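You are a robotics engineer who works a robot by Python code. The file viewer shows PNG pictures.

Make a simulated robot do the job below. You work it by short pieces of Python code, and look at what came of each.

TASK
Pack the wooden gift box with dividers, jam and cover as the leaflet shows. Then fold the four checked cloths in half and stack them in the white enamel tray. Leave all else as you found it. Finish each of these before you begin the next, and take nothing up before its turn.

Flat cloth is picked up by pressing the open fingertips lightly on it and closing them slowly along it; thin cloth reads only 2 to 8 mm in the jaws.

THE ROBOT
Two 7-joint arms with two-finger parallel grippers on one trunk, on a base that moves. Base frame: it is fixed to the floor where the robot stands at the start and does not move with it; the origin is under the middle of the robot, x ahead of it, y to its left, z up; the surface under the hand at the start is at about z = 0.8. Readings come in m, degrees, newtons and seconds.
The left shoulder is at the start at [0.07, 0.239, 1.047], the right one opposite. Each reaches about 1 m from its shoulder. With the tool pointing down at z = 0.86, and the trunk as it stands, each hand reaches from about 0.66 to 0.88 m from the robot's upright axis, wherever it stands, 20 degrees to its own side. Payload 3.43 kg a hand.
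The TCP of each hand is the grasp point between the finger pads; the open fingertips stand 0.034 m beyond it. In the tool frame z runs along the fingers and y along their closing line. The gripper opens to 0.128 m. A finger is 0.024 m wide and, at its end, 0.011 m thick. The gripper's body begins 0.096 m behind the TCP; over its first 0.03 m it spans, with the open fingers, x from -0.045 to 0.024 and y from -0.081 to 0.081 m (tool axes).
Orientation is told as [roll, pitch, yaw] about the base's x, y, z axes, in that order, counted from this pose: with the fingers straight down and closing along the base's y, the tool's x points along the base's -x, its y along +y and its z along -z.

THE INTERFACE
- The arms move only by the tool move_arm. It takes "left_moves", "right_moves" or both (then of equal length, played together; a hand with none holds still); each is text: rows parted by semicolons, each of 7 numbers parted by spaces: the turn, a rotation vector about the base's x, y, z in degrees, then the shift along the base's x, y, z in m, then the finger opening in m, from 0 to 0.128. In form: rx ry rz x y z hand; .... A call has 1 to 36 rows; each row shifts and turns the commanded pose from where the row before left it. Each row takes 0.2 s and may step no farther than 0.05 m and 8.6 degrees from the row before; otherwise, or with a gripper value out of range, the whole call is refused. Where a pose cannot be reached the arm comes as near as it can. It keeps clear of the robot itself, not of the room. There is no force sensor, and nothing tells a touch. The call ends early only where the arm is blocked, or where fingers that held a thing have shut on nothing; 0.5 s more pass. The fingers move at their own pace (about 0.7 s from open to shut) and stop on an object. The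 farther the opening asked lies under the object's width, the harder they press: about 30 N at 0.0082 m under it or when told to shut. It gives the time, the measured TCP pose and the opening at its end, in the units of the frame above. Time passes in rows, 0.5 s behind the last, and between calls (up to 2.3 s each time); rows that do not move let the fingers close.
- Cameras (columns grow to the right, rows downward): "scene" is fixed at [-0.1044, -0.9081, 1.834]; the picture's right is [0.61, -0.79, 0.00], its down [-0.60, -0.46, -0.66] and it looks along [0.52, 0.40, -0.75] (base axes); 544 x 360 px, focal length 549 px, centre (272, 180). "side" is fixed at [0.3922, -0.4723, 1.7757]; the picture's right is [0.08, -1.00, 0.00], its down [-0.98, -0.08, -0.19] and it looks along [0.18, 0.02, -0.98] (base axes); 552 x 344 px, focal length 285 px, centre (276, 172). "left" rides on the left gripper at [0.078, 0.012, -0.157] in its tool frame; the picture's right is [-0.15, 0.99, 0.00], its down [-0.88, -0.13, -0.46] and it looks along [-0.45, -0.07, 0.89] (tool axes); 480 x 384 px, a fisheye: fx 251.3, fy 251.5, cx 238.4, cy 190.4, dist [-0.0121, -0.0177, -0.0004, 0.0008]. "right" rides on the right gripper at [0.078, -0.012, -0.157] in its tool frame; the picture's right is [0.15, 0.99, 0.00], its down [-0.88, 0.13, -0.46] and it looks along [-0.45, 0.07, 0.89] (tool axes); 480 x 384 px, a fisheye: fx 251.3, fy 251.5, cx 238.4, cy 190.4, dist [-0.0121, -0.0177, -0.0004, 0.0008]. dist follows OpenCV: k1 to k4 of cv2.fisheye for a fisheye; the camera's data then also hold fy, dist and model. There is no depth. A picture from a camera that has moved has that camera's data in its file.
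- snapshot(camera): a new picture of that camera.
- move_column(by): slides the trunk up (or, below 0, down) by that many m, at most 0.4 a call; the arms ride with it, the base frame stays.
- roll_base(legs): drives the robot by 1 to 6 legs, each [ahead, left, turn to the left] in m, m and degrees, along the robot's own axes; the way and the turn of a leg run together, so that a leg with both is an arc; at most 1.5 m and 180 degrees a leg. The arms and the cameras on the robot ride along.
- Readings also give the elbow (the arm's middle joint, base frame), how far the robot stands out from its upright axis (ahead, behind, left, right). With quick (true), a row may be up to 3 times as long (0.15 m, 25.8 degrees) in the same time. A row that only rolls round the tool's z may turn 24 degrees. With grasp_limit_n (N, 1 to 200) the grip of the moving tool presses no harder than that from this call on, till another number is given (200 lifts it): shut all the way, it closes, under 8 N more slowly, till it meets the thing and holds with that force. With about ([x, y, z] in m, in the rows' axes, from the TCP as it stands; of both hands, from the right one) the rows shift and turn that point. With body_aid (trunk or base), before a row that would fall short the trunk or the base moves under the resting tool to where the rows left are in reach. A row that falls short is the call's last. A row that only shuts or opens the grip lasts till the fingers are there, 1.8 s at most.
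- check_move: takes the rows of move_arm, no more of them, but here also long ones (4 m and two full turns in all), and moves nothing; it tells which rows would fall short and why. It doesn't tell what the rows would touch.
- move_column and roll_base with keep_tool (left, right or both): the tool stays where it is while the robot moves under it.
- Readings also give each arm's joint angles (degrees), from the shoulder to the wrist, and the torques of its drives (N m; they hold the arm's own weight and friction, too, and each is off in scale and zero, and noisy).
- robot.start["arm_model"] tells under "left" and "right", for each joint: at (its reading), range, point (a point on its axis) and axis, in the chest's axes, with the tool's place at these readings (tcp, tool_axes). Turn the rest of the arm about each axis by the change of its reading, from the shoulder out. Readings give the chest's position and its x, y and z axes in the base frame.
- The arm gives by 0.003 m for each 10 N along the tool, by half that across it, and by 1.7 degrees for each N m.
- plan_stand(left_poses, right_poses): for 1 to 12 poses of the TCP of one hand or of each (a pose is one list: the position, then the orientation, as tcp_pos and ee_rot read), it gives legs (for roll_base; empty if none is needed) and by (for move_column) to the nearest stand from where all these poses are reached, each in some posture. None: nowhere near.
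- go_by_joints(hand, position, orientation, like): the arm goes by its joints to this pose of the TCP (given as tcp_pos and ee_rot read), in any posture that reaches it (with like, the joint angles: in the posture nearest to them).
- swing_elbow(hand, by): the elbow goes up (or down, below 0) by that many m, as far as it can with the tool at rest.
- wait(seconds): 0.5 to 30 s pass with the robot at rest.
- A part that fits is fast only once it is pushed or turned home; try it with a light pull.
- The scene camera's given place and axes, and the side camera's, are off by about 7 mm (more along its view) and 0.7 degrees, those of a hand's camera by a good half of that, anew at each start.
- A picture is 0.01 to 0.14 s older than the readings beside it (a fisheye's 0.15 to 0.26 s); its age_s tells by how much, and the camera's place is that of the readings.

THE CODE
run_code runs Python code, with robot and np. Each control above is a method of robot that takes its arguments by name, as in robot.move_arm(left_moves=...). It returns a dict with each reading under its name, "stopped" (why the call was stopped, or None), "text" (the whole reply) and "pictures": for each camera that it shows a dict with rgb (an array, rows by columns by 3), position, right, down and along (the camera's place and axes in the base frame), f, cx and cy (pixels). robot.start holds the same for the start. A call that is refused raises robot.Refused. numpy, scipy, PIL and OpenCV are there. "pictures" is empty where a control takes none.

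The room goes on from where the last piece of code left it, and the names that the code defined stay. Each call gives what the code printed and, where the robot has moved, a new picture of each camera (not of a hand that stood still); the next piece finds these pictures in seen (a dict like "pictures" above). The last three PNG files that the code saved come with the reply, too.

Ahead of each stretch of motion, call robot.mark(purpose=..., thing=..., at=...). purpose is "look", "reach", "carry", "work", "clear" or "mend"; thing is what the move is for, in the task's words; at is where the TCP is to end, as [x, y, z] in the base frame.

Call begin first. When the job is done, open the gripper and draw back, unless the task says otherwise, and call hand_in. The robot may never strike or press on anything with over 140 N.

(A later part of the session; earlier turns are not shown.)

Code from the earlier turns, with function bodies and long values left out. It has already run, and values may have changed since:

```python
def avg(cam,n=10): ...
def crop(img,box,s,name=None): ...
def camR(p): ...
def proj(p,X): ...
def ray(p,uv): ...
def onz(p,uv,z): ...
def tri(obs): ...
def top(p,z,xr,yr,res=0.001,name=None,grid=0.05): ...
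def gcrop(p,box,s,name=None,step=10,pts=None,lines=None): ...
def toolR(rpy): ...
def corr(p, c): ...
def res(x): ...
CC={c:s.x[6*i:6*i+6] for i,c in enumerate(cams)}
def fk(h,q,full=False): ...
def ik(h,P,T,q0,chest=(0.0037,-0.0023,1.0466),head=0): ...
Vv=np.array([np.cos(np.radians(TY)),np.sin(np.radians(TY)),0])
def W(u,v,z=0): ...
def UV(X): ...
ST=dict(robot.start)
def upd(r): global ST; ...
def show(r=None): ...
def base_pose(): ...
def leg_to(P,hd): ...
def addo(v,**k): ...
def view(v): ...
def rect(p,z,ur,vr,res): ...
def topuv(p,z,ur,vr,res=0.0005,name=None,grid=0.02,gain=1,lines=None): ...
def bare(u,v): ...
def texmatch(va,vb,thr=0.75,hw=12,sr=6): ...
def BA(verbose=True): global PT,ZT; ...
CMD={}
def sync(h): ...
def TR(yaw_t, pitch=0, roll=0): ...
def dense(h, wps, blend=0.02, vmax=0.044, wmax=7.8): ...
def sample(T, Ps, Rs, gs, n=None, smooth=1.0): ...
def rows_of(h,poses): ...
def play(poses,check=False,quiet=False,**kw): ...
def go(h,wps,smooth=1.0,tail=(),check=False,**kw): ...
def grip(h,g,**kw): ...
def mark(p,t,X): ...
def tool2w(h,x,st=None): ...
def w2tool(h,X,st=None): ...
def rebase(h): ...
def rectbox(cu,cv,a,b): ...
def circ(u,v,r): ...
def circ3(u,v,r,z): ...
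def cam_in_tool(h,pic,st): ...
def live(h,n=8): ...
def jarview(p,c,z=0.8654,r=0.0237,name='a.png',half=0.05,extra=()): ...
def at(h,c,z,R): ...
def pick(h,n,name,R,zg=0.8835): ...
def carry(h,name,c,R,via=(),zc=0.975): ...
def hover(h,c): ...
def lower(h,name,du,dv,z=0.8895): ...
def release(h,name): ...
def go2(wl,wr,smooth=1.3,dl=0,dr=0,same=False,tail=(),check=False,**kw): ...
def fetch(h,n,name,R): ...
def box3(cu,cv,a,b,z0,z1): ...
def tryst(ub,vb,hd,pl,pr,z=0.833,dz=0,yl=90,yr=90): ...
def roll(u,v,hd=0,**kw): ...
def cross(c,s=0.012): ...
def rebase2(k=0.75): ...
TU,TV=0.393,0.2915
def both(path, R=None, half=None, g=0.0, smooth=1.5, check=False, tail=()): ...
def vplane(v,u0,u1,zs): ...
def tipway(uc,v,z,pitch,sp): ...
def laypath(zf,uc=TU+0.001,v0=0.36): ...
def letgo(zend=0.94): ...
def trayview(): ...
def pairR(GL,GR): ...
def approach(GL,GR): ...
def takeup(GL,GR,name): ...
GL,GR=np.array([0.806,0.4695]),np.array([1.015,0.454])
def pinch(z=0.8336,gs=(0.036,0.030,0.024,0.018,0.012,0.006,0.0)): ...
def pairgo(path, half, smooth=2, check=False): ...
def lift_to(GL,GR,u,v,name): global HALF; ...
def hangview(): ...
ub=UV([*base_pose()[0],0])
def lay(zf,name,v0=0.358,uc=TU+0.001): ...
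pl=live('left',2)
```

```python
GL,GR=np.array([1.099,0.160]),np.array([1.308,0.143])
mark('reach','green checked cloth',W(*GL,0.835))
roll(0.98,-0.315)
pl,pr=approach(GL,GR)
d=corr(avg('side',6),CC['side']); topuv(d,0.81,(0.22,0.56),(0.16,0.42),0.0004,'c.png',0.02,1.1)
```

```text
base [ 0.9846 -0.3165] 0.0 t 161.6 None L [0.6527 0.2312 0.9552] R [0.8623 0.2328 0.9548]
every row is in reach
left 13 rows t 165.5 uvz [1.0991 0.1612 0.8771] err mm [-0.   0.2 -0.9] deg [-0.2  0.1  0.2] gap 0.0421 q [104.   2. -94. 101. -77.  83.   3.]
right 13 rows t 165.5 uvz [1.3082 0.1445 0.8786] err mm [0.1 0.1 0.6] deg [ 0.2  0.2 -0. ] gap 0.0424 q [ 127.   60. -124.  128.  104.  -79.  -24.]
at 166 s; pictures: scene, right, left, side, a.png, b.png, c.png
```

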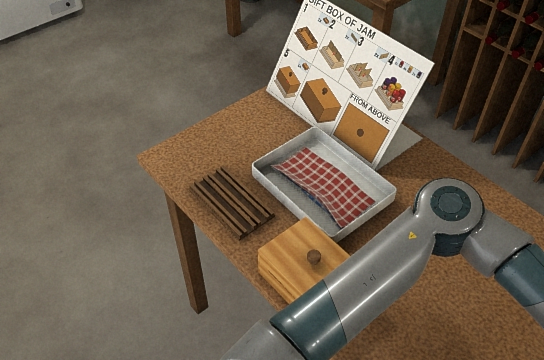

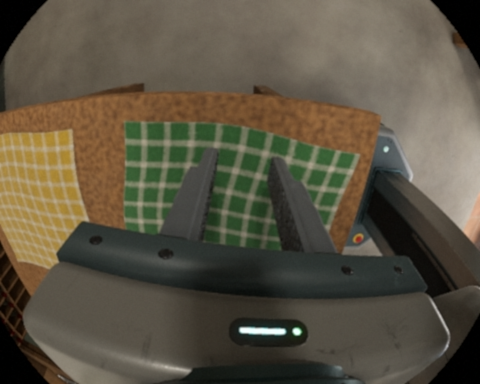

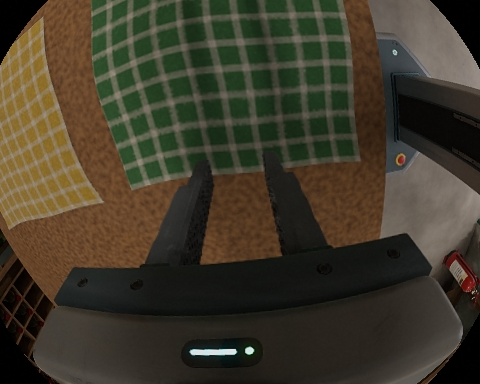

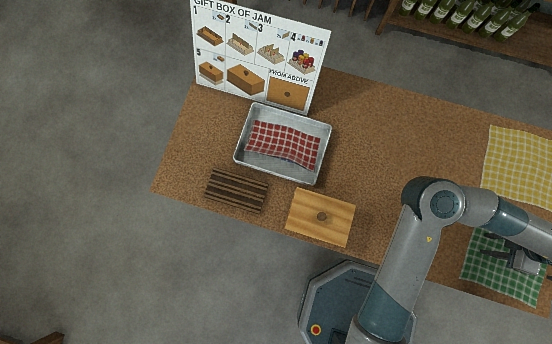

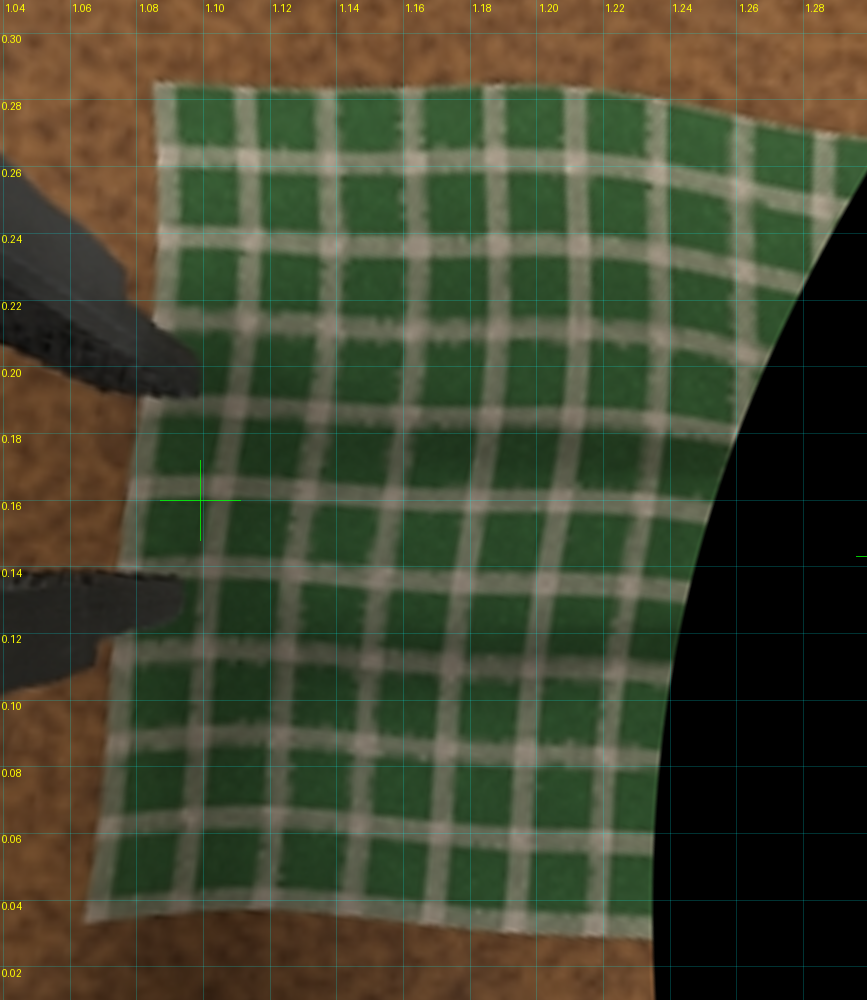

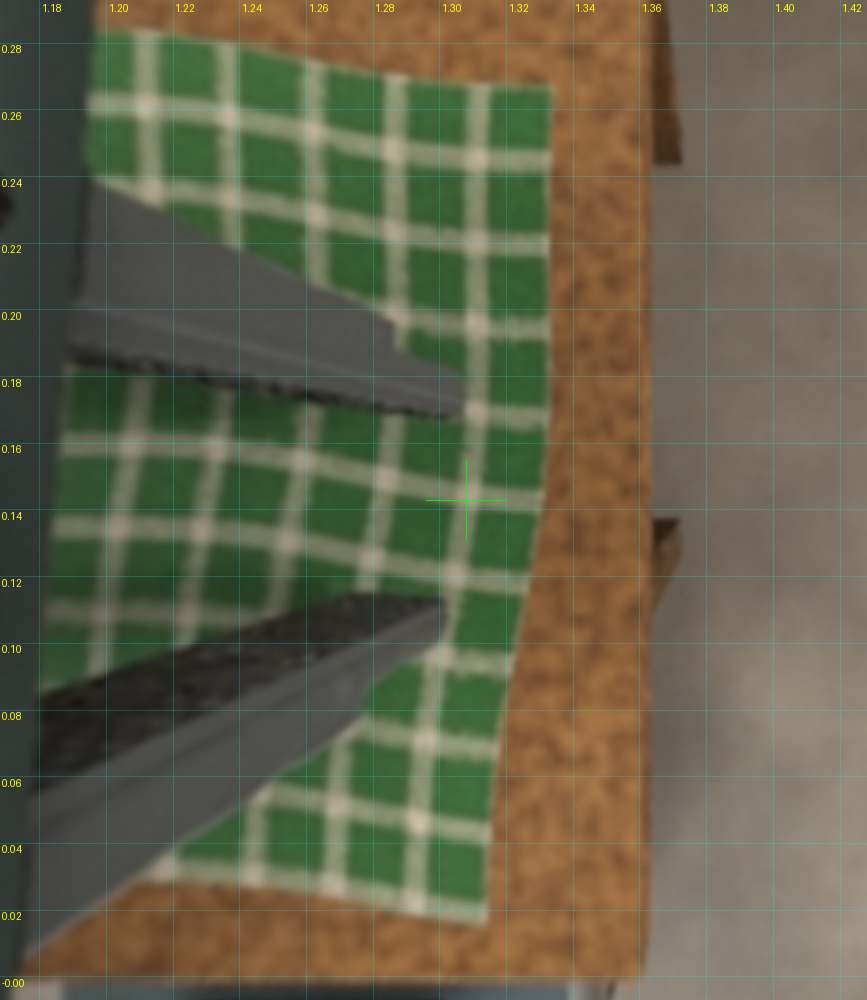

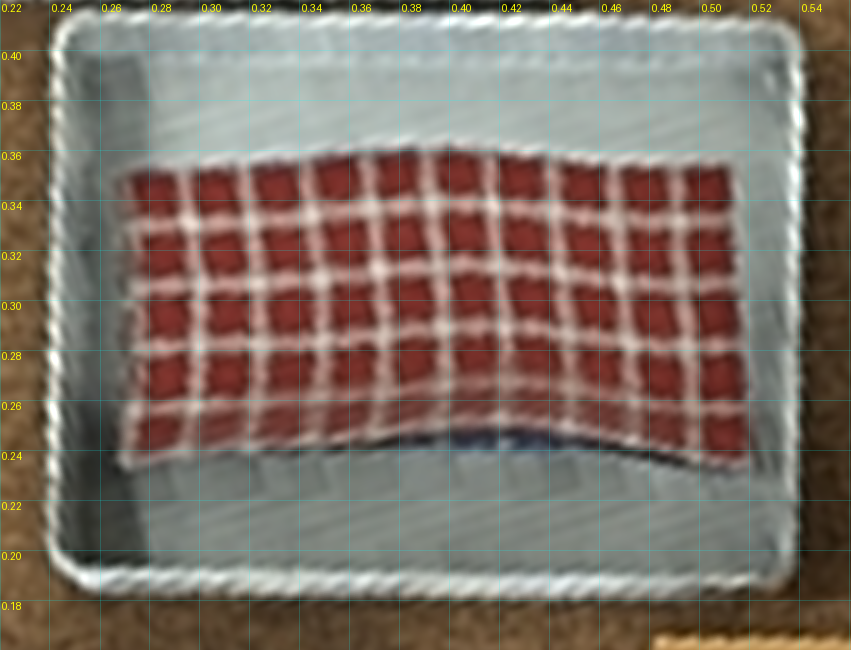

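```python
GL,GR=np.array([1.099,0.1605]),np.array([1.308,0.1415])
takeup(GL,GR,'green checked cloth')
```

```text
left 5 rows t 166.8 uvz [1.0993 0.1609 0.8353] err mm [ 0.2 -0.6  2.8] deg [-0.2 -0.   0.2] gap 0.0421 q [101.   2. -97. 102. -81.  81.   4.]
right 5 rows t 166.8 uvz [1.308  0.1428 0.8349] err mm [-0.1 -0.1  2.4] deg [ 0.1 -0.  -0. ] gap 0.0424 q [ 120.   61. -122.  129.   97.  -77.  -22.]
left 7 rows t 170.3 uvz [1.0998 0.1613 0.8353] err mm [ 0.7 -0.2  1.7] deg [-0.  -0.1 -0.1] gap 0.0021 q [101.   2. -97. 102. -81.  81.   3.]
right 7 rows t 170.3 uvz [1.3079 0.1429 0.8349] err mm [-0.2  0.   1.3] deg [ 0.2 -0.2 -0.1] gap 0.0021 q [ 120.   61. -122.  129.   97.  -77.  -22.]
at 170 s; pictures: scene, right, left, side, a.png, b.png
```

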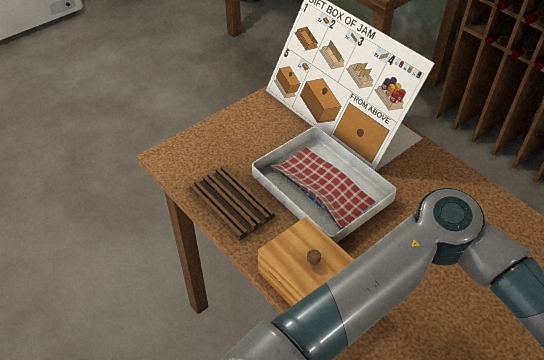

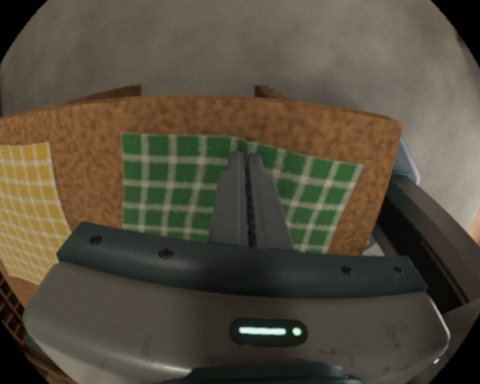

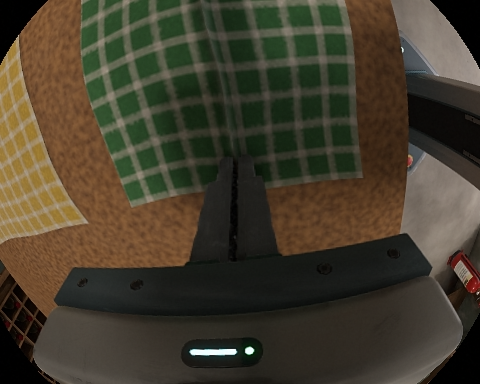

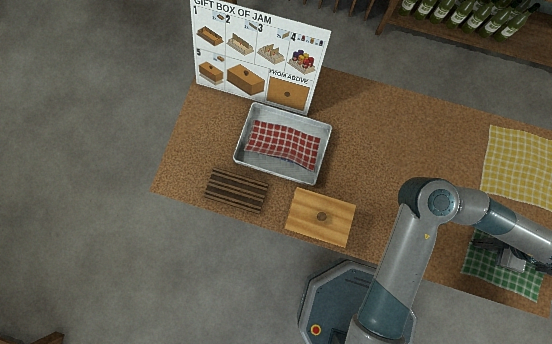

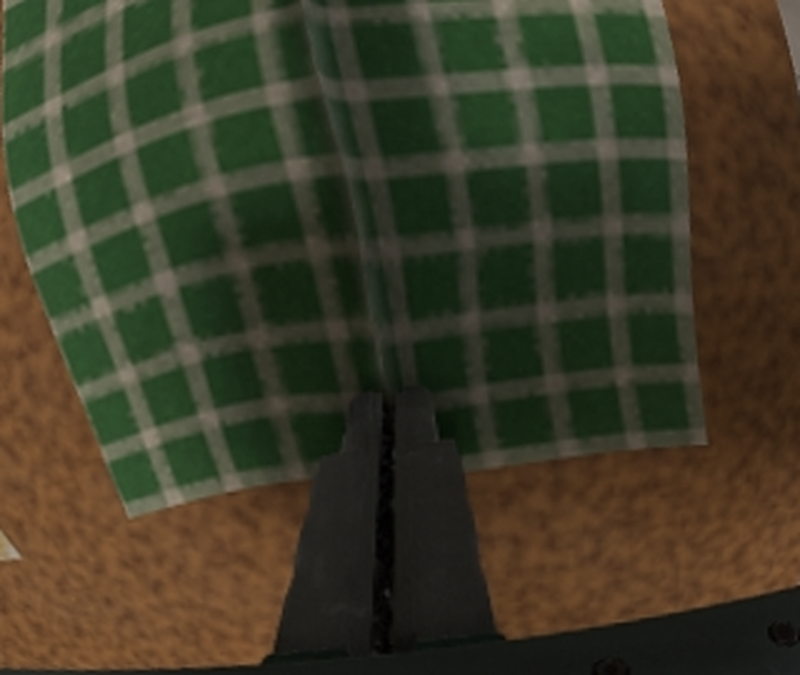

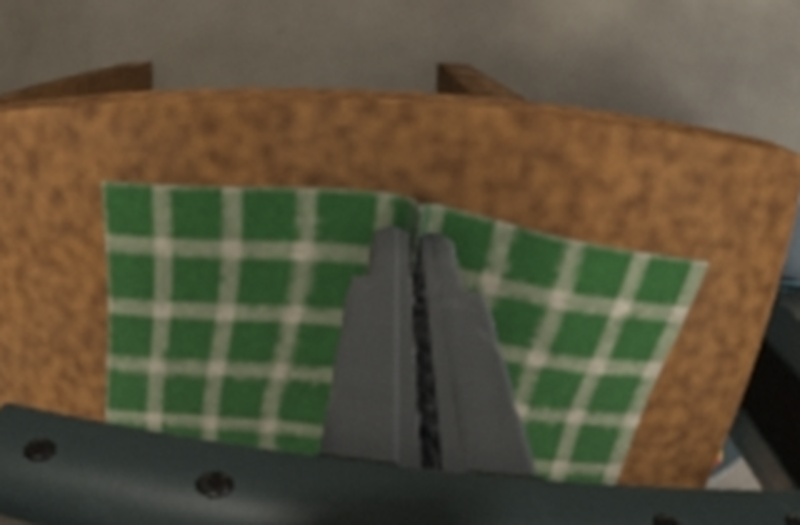

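```python
ub=UV([*base_pose()[0],0]); SU,SV=0.52,-0.295
lift_to(GL,GR,TU+ub[0]-SU,0.228+ub[1]-SV,'green checked cloth')
roll(SU,SV)
def hangview():
    s=corr(avg('scene',4),CC['scene']); d=corr(avg('side',4),CC['side']); c=UV((np.array(ST['left_tcp_pos'])+ST['right_tcp_pos'])/2); print(c)
    L=vplane(c[1]-0.001,c[0]-0.125,c[0]+0.125,[c[2]-0.14,c[2]-0.015])
    gcrop(s,(240,90,410,250),6,'a.png',0,lines=L); gcrop(d,(225,90,350,200),8,'b.png',0,lines=L)
hangview()
def laypath2(zf,uc=TU+0.001,v0=0.232):
    return [tipway(uc,v0,zf+0.132,0,0.03),tipway(uc,v0+0.011,zf+0.116,1,0.016),tipway(uc,v0+0.03,zf+0.097,4,0.018),tipway(uc,v0+0.056,zf+0.070,8,0.02),tipway(uc,v0+0.083,zf+0.043,12,0.02),tipway(uc,v0+0.103,zf+0.023,15,0.016),tipway(uc,v0+0.112,zf+0.013,16,0.012)]
both(laypath2(0.811),half=HALF,check=True,smooth=1.2)
```

```text
every row is in reach
left 18 rows t 175.3 uvz [0.7534 0.2076 1.0208] err mm [0.7 0.1 0.8] deg [0.1 0.1 0. ] gap 0.0021 q [113.  45. -86. 110. -68. 103. -22.]
right 18 rows t 175.3 uvz [0.9628 0.2075 1.0204] err mm [ 0.2 -0.4  0.4] deg [ 0.2  0.1 -0.2] gap 0.0021 q [ 127.   12. -106.   97.  125.  -81.  -13.]
base [ 0.5248 -0.2942] -0.5 t 178.2 None L [0.3019 0.2338 1.0209] R [0.5114 0.2318 1.0205]
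[0.4066 0.2328 1.0207]
every row is in reach
at 179 s; pictures: scene, right, left, side, a.png, b.png
```

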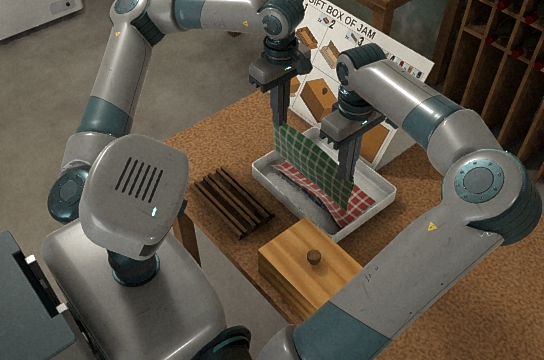

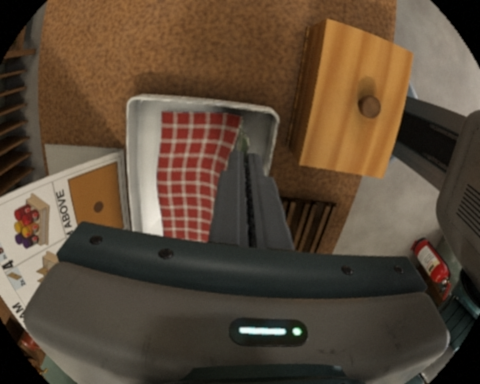

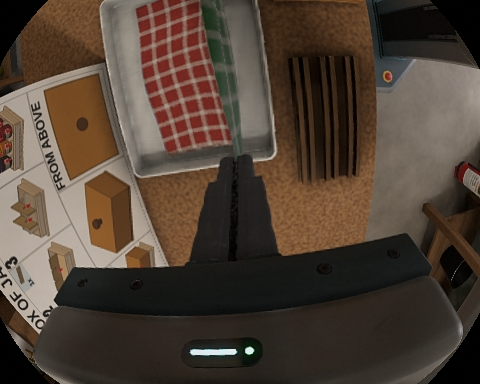

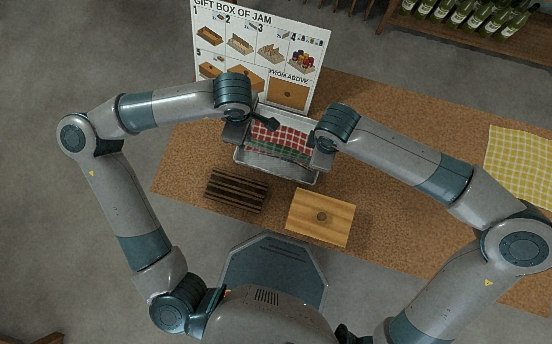

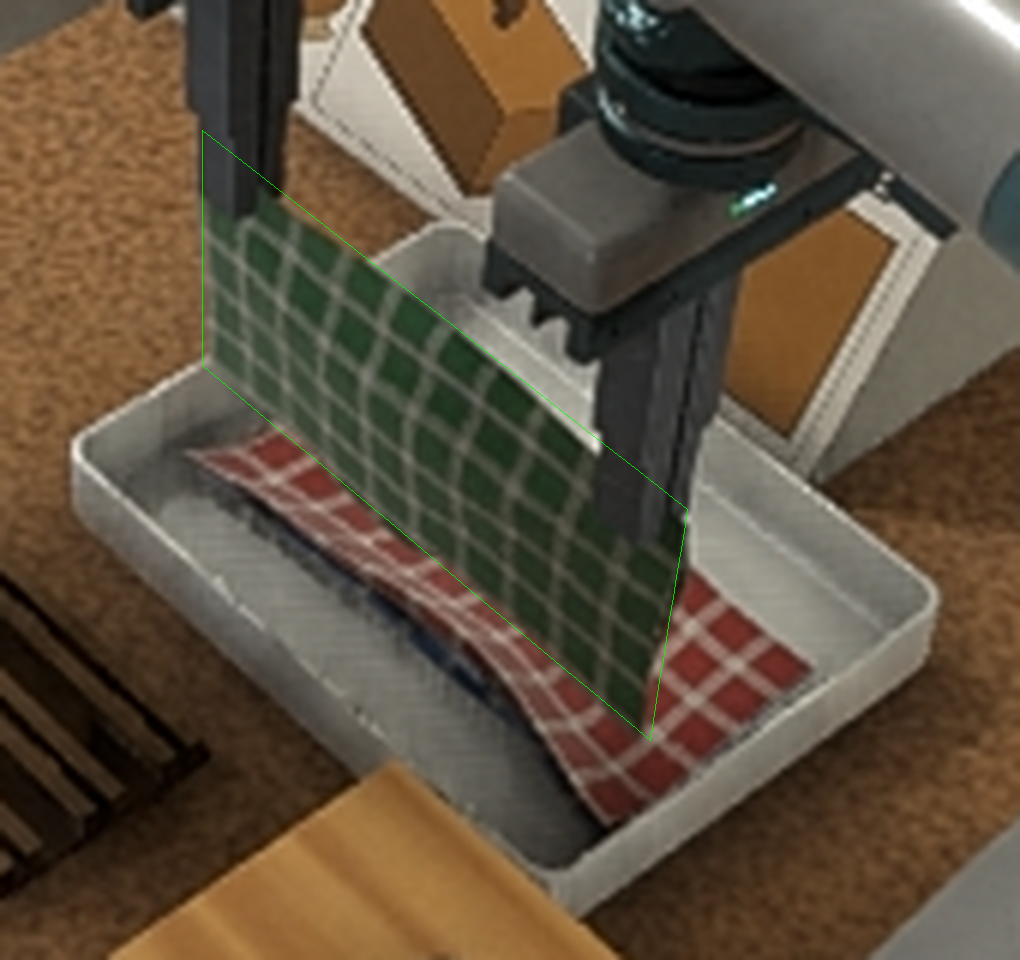

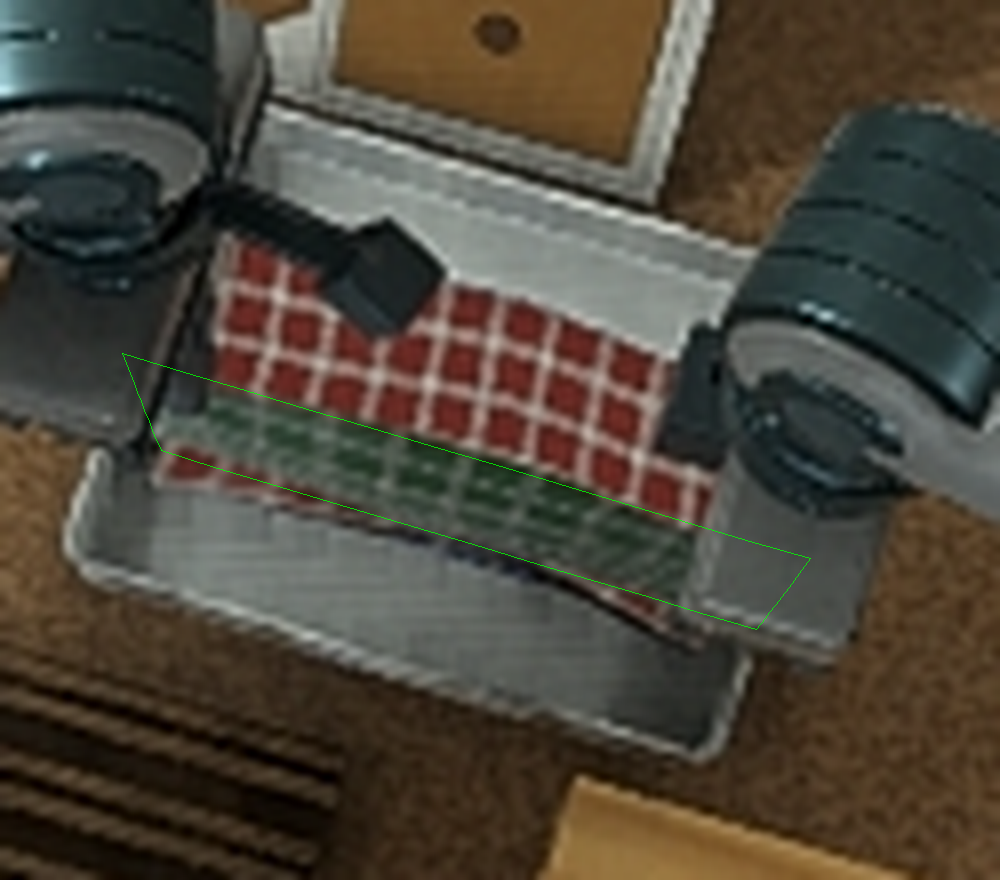

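```python
def lay2(zf,name,v0=0.232,uc=TU):
    path=laypath2(zf,uc,v0)
    r=both(path,half=HALF,check=True,smooth=1.2); assert 'every row is in reach' in r['text']
    mark('work',name,W(uc-HALF,path[-1][1],path[-1][2]))
    both(path,half=HALF,smooth=1.2)
lay2(0.811,'green checked cloth')
_=trayview()
```

```text
every row is in reach
left 13 rows t 182.0 uvz [0.2864 0.3542 0.8563] err mm [-1.7 -0.1 -0.1] deg [-0.  -0.1 -0.1] gap 0.0021 q [ 95.  34. -93.  78. -75. 102. -44.]
right 13 rows t 182.0 uvz [0.496  0.3543 0.8561] err mm [-1.9 -0.4 -0.2] deg [-0.1 -0.2  0. ] gap 0.0021 q [ 104.    1. -111.   61.  125.  -89.  -37.]
at 182 s; pictures: scene, right, left, side, a.png, b.png, c.png
```

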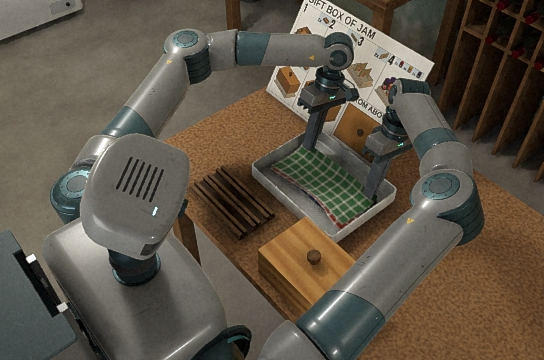

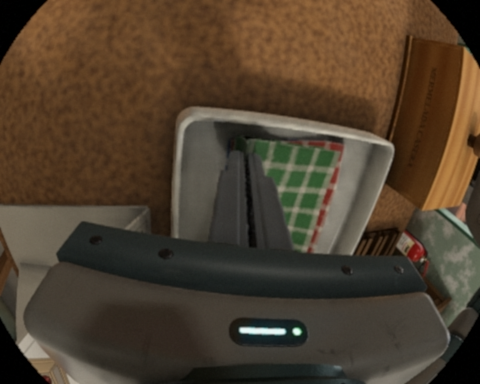

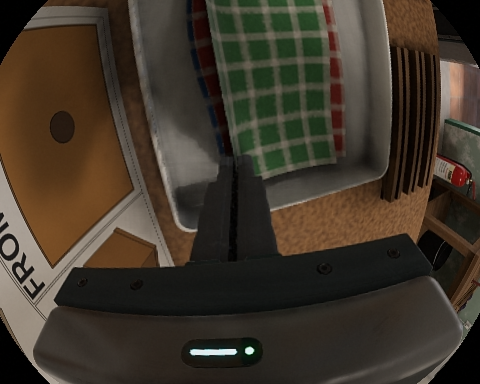

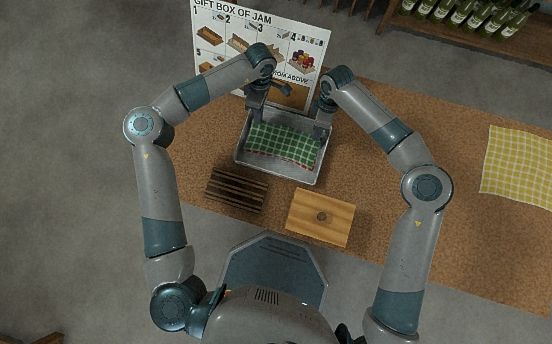

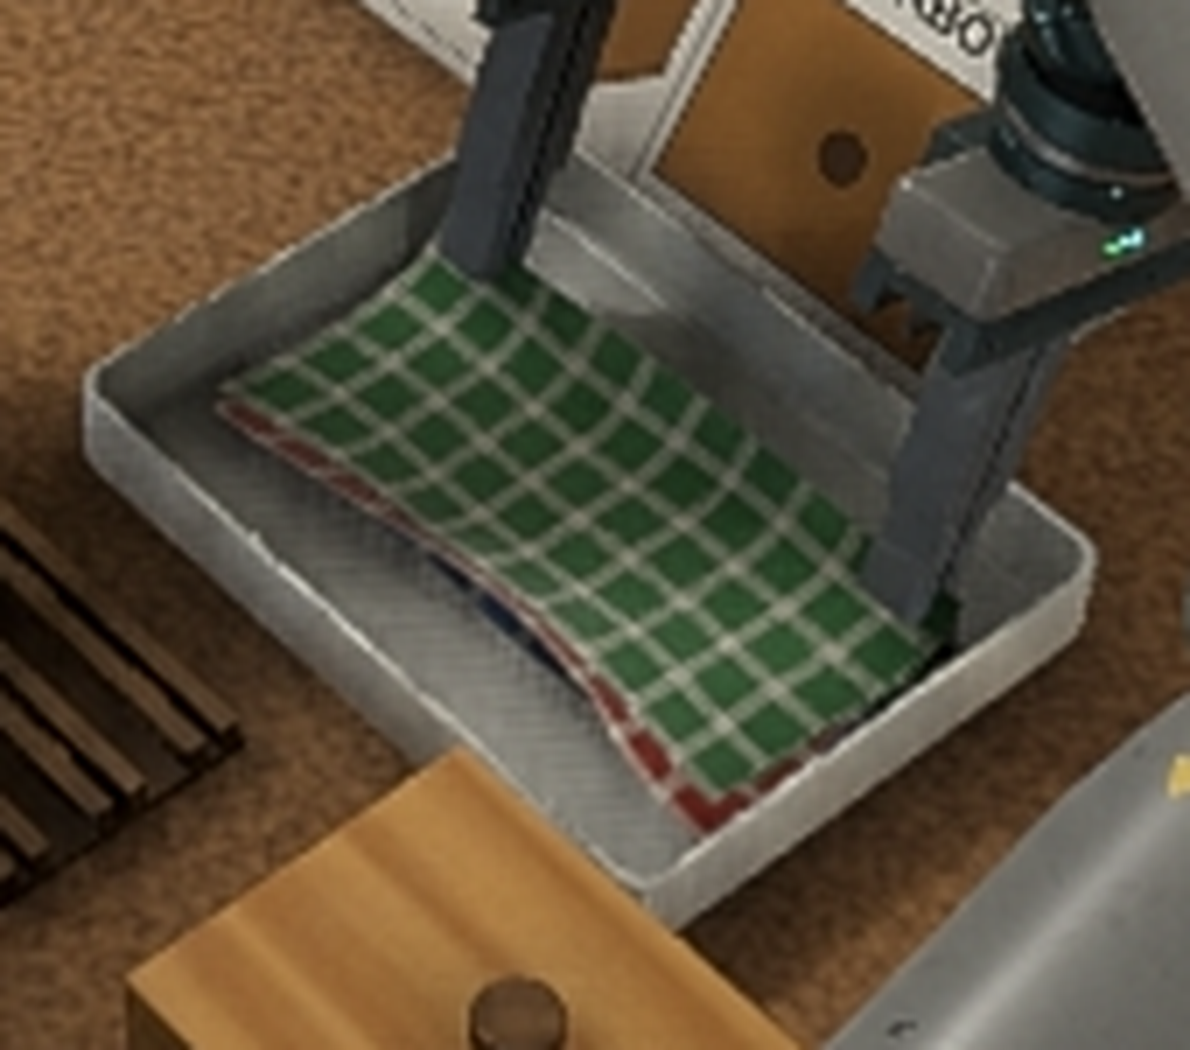

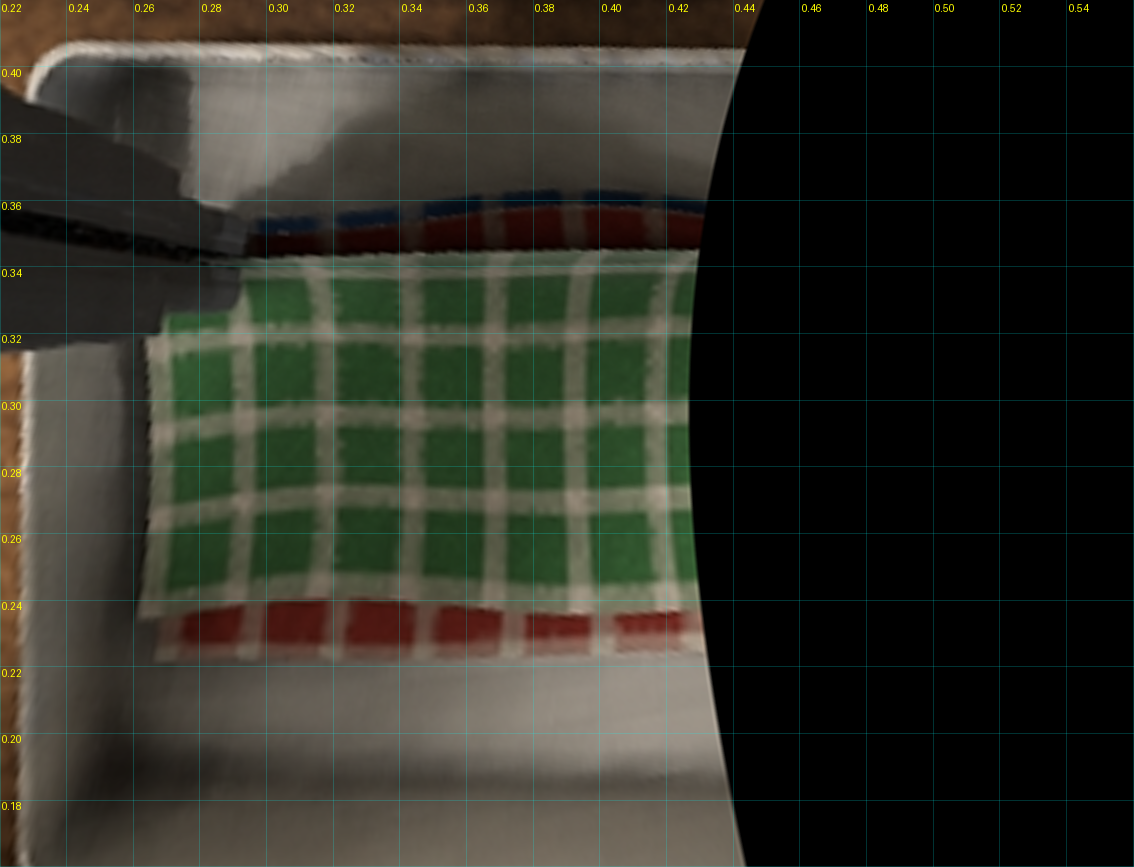

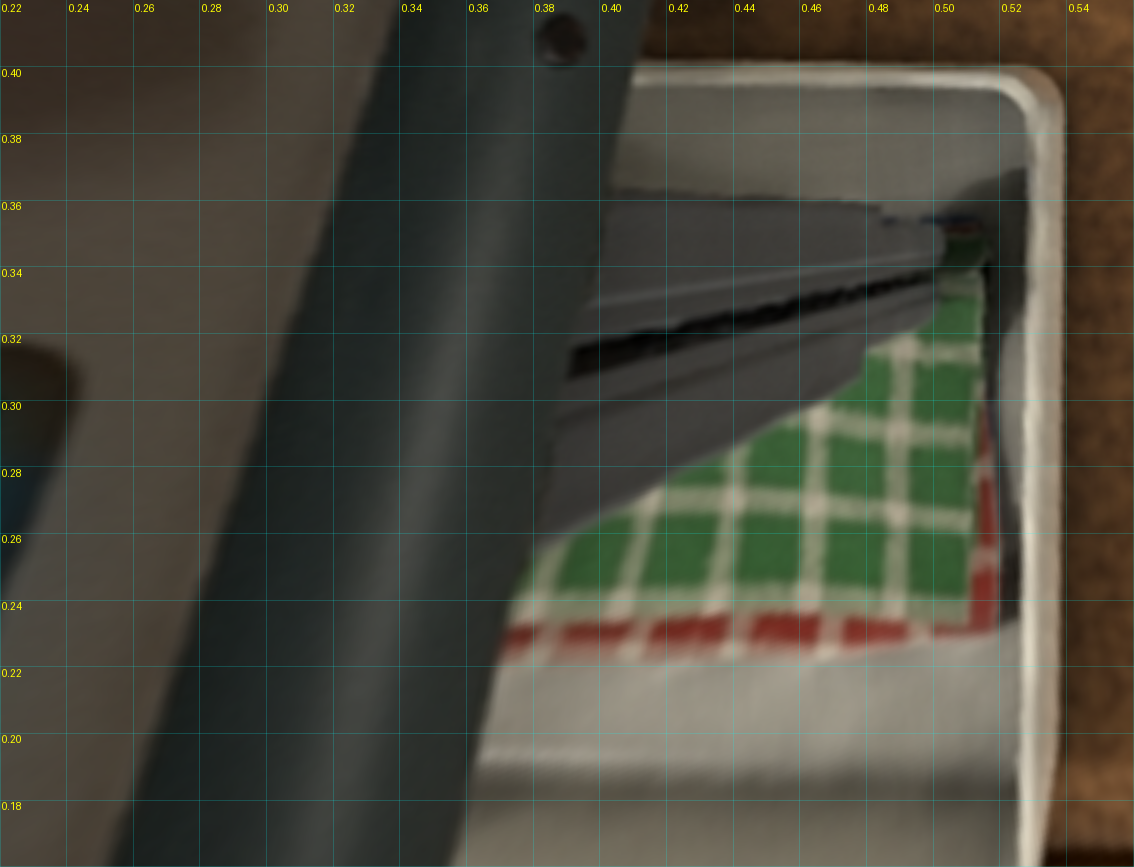

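```python
def letgo2(zend=0.955,vend=-0.01,g=0.042):
    play({h:[(CMD[h][0],CMD[h][1],0.018)] for h in('left','right')},quiet=True)
    w={}
    for h in('left','right'):
        P,R,_=CMD[h]
        w[h]=[(P+0.012*Vv+[0,0,0.004],R,0.018,0.008),(P+0.022*Vv+[0,0,0.02],R,0.018,0.010),(P+0.022*Vv+[0,0,0.04],R,0.018,0.02),(np.r_[(P+vend*Vv)[:2],zend],TR(90),g,0.035)]
    return go2(w['left'],w['right'],same=True,smooth=1.0)
mark('clear','green checked cloth',W(TU-0.104,0.354,0.955))
letgo2(0.955,0.0)
_=trayview()
```

```text
left 8 rows t 184.8 uvz [0.2863 0.355  0.9541] err mm [-1.7  0.7 -0.9] deg [-0.  -0.2 -0.1] gap 0.0424 q [106.  39. -92.  90. -78.  97. -38.]
right 8 rows t 184.8 uvz [0.4959 0.3557 0.9541] err mm [-2.   1.  -0.9] deg [ 0.   0.1 -0.1] gap 0.0421 q [ 116.    5. -110.   74.  120.  -82.  -29.]
at 185 s; pictures: scene, right, left, side, a.png, b.png, c.png
```

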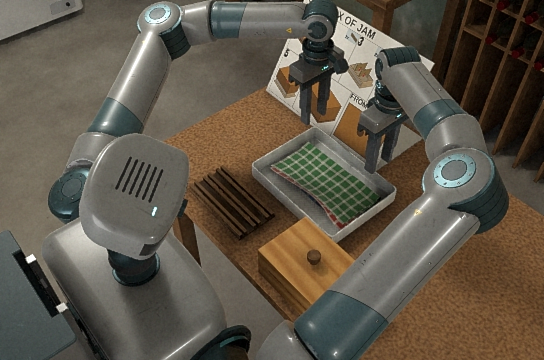

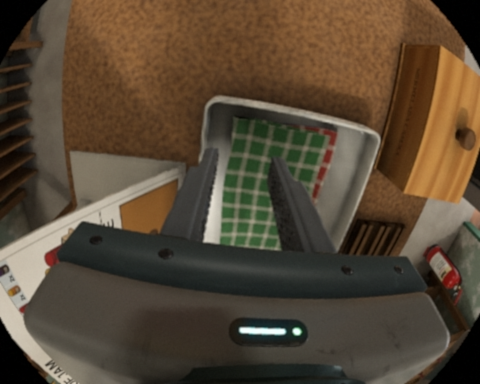

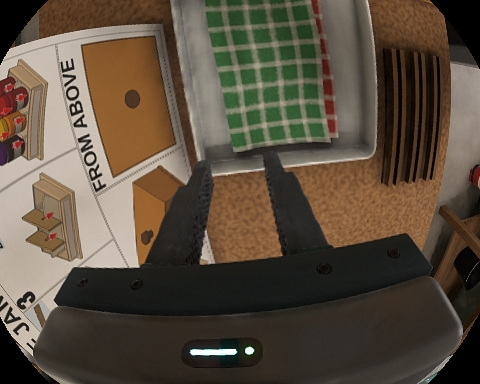

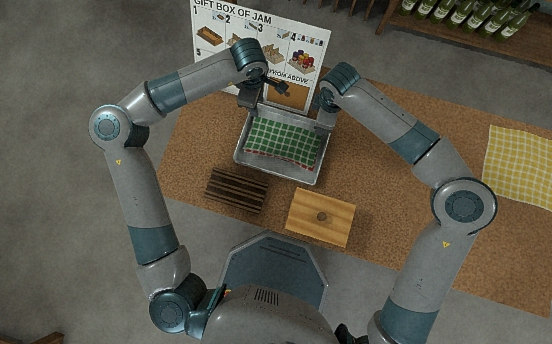

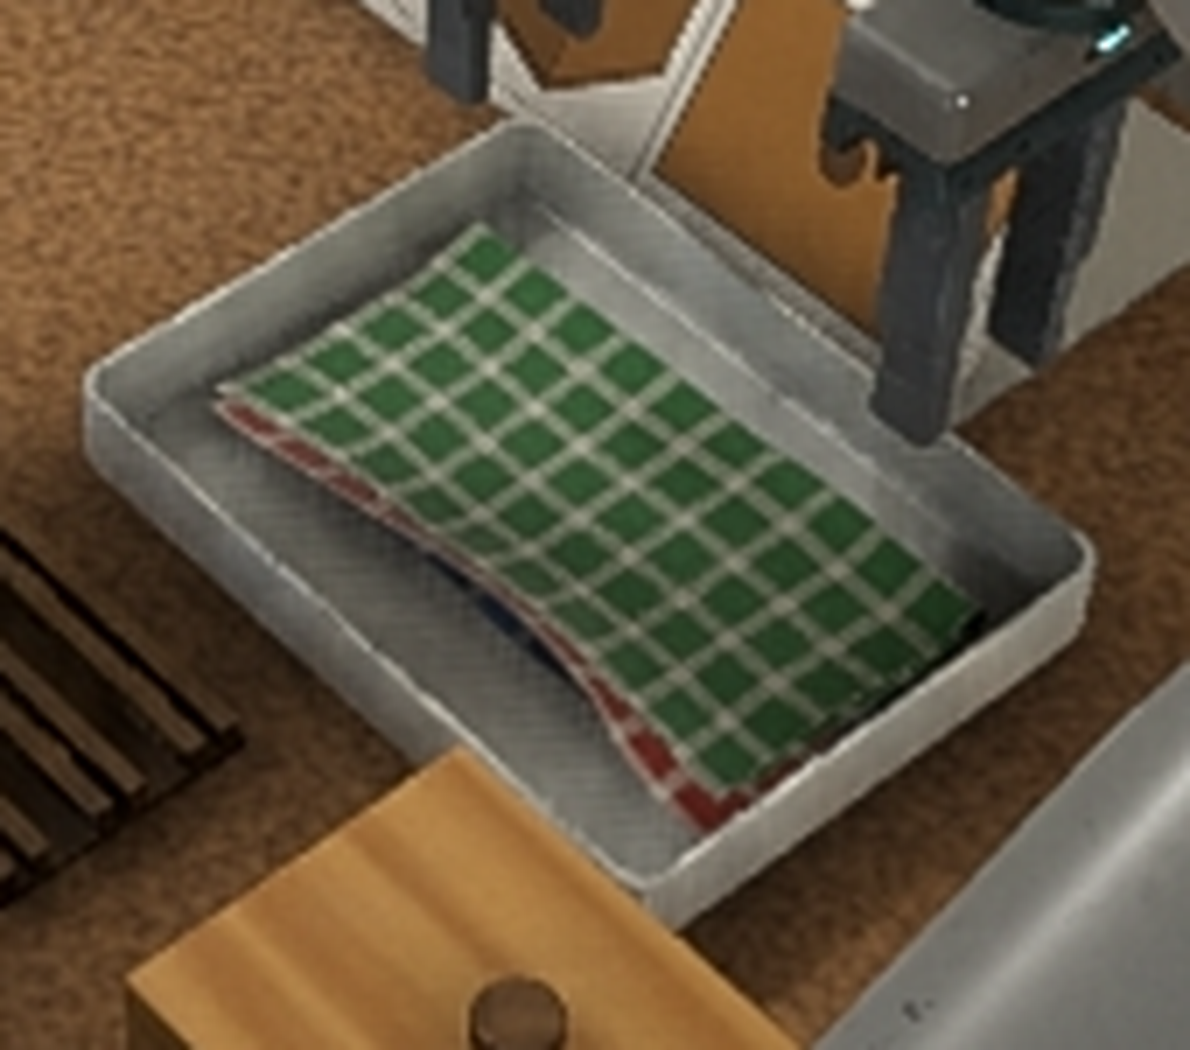

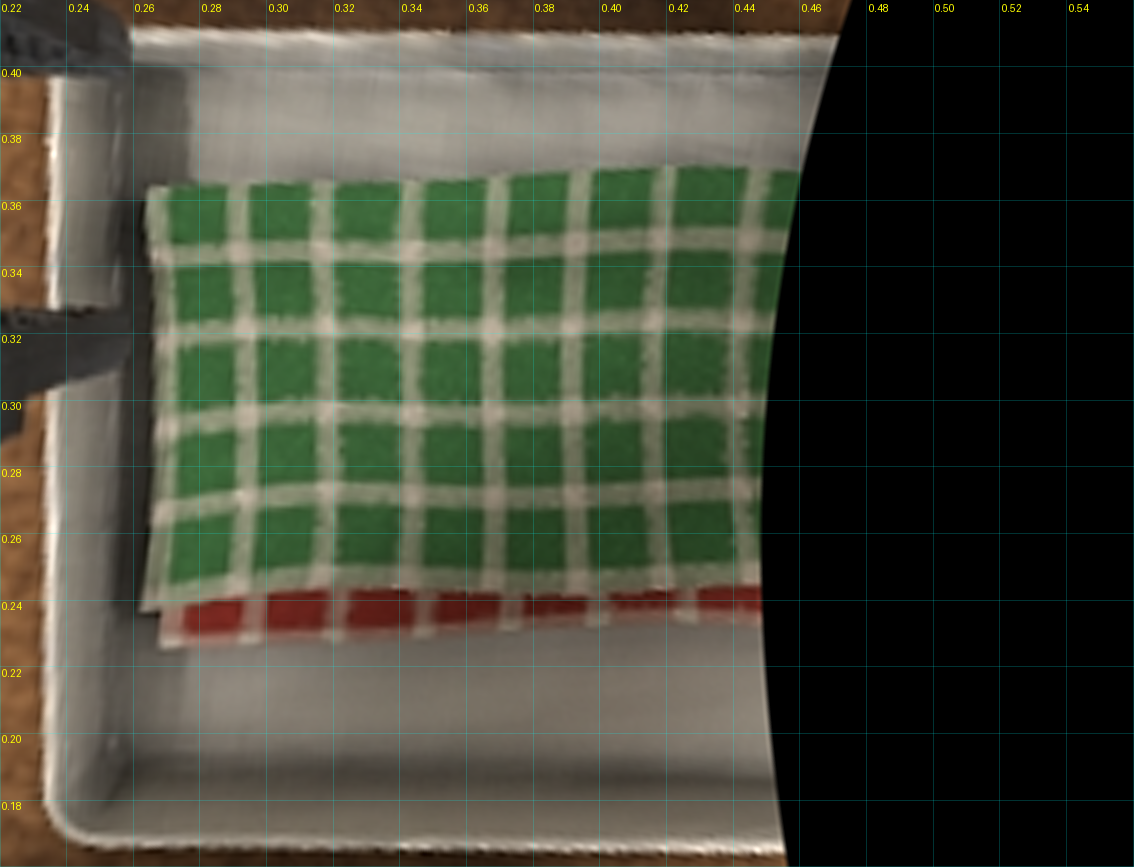

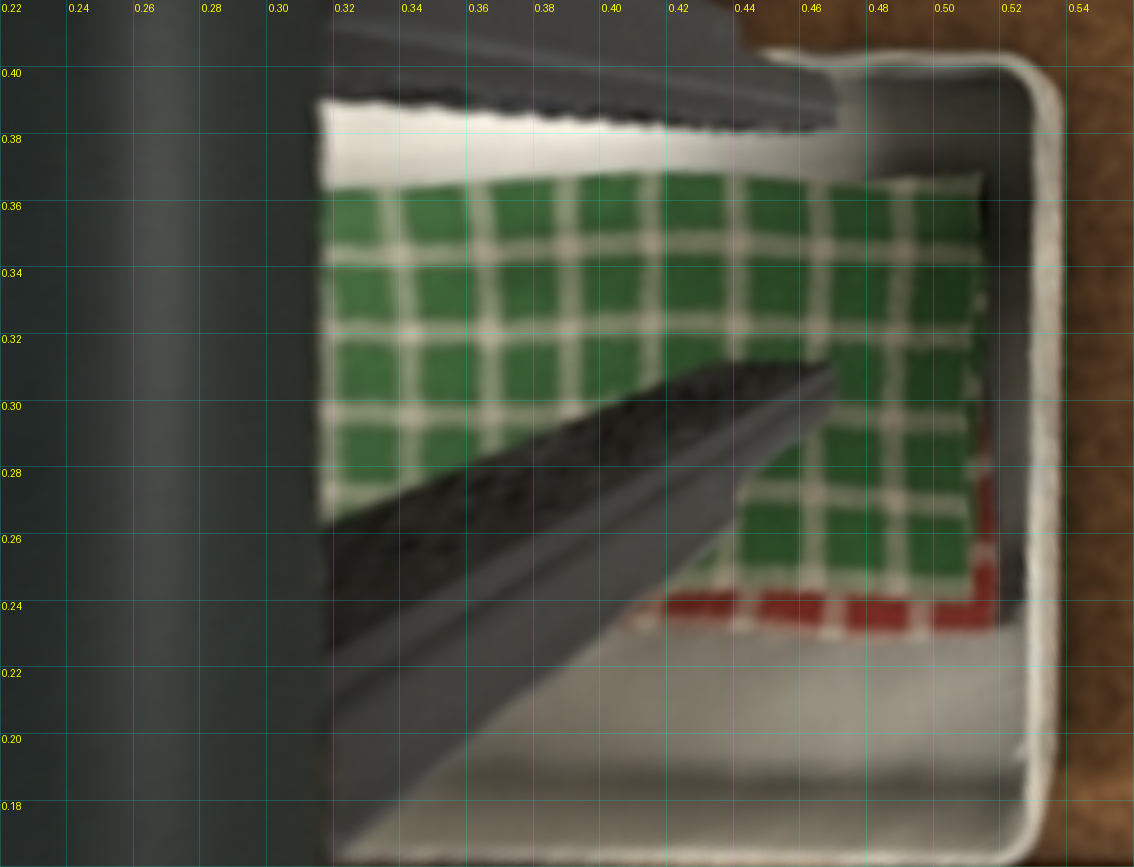

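```python
GL,GR=np.array([1.100,0.459]),np.array([1.309,0.463])
mark('reach','yellow checked cloth',W(*GL,0.835))
roll(1.125,-0.305)
pl,pr=approach(GL,GR)
s=corr(avg('scene',4),CC['scene']); gcrop(s,(240,110,410,260),6,'c.png',0)
```

```text
base [ 1.1547 -0.3036] 0.3 t 188.7 None L [0.906  0.3417 0.9545] R [1.1154 0.345  0.9549]
every row is in reach
left 8 rows t 191.5 uvz [1.0995 0.4599 0.8779] err mm [-0.5 -0.1 -0.1] deg [ 0.1 -0.2 -0.3] gap 0.0424 q [ 98.   8. -94.  53. -82.  92. -45.]
right 8 rows t 191.5 uvz [1.3081 0.4645 0.8775] err mm [-0.9  0.1 -0.5] deg [ 0.   0.2 -0.2] gap 0.0421 q [ 106.   17. -114.   59.  114.  -82.  -54.]
at 191 s; pictures: scene, right, left, side, a.png, b.png, c.png
```

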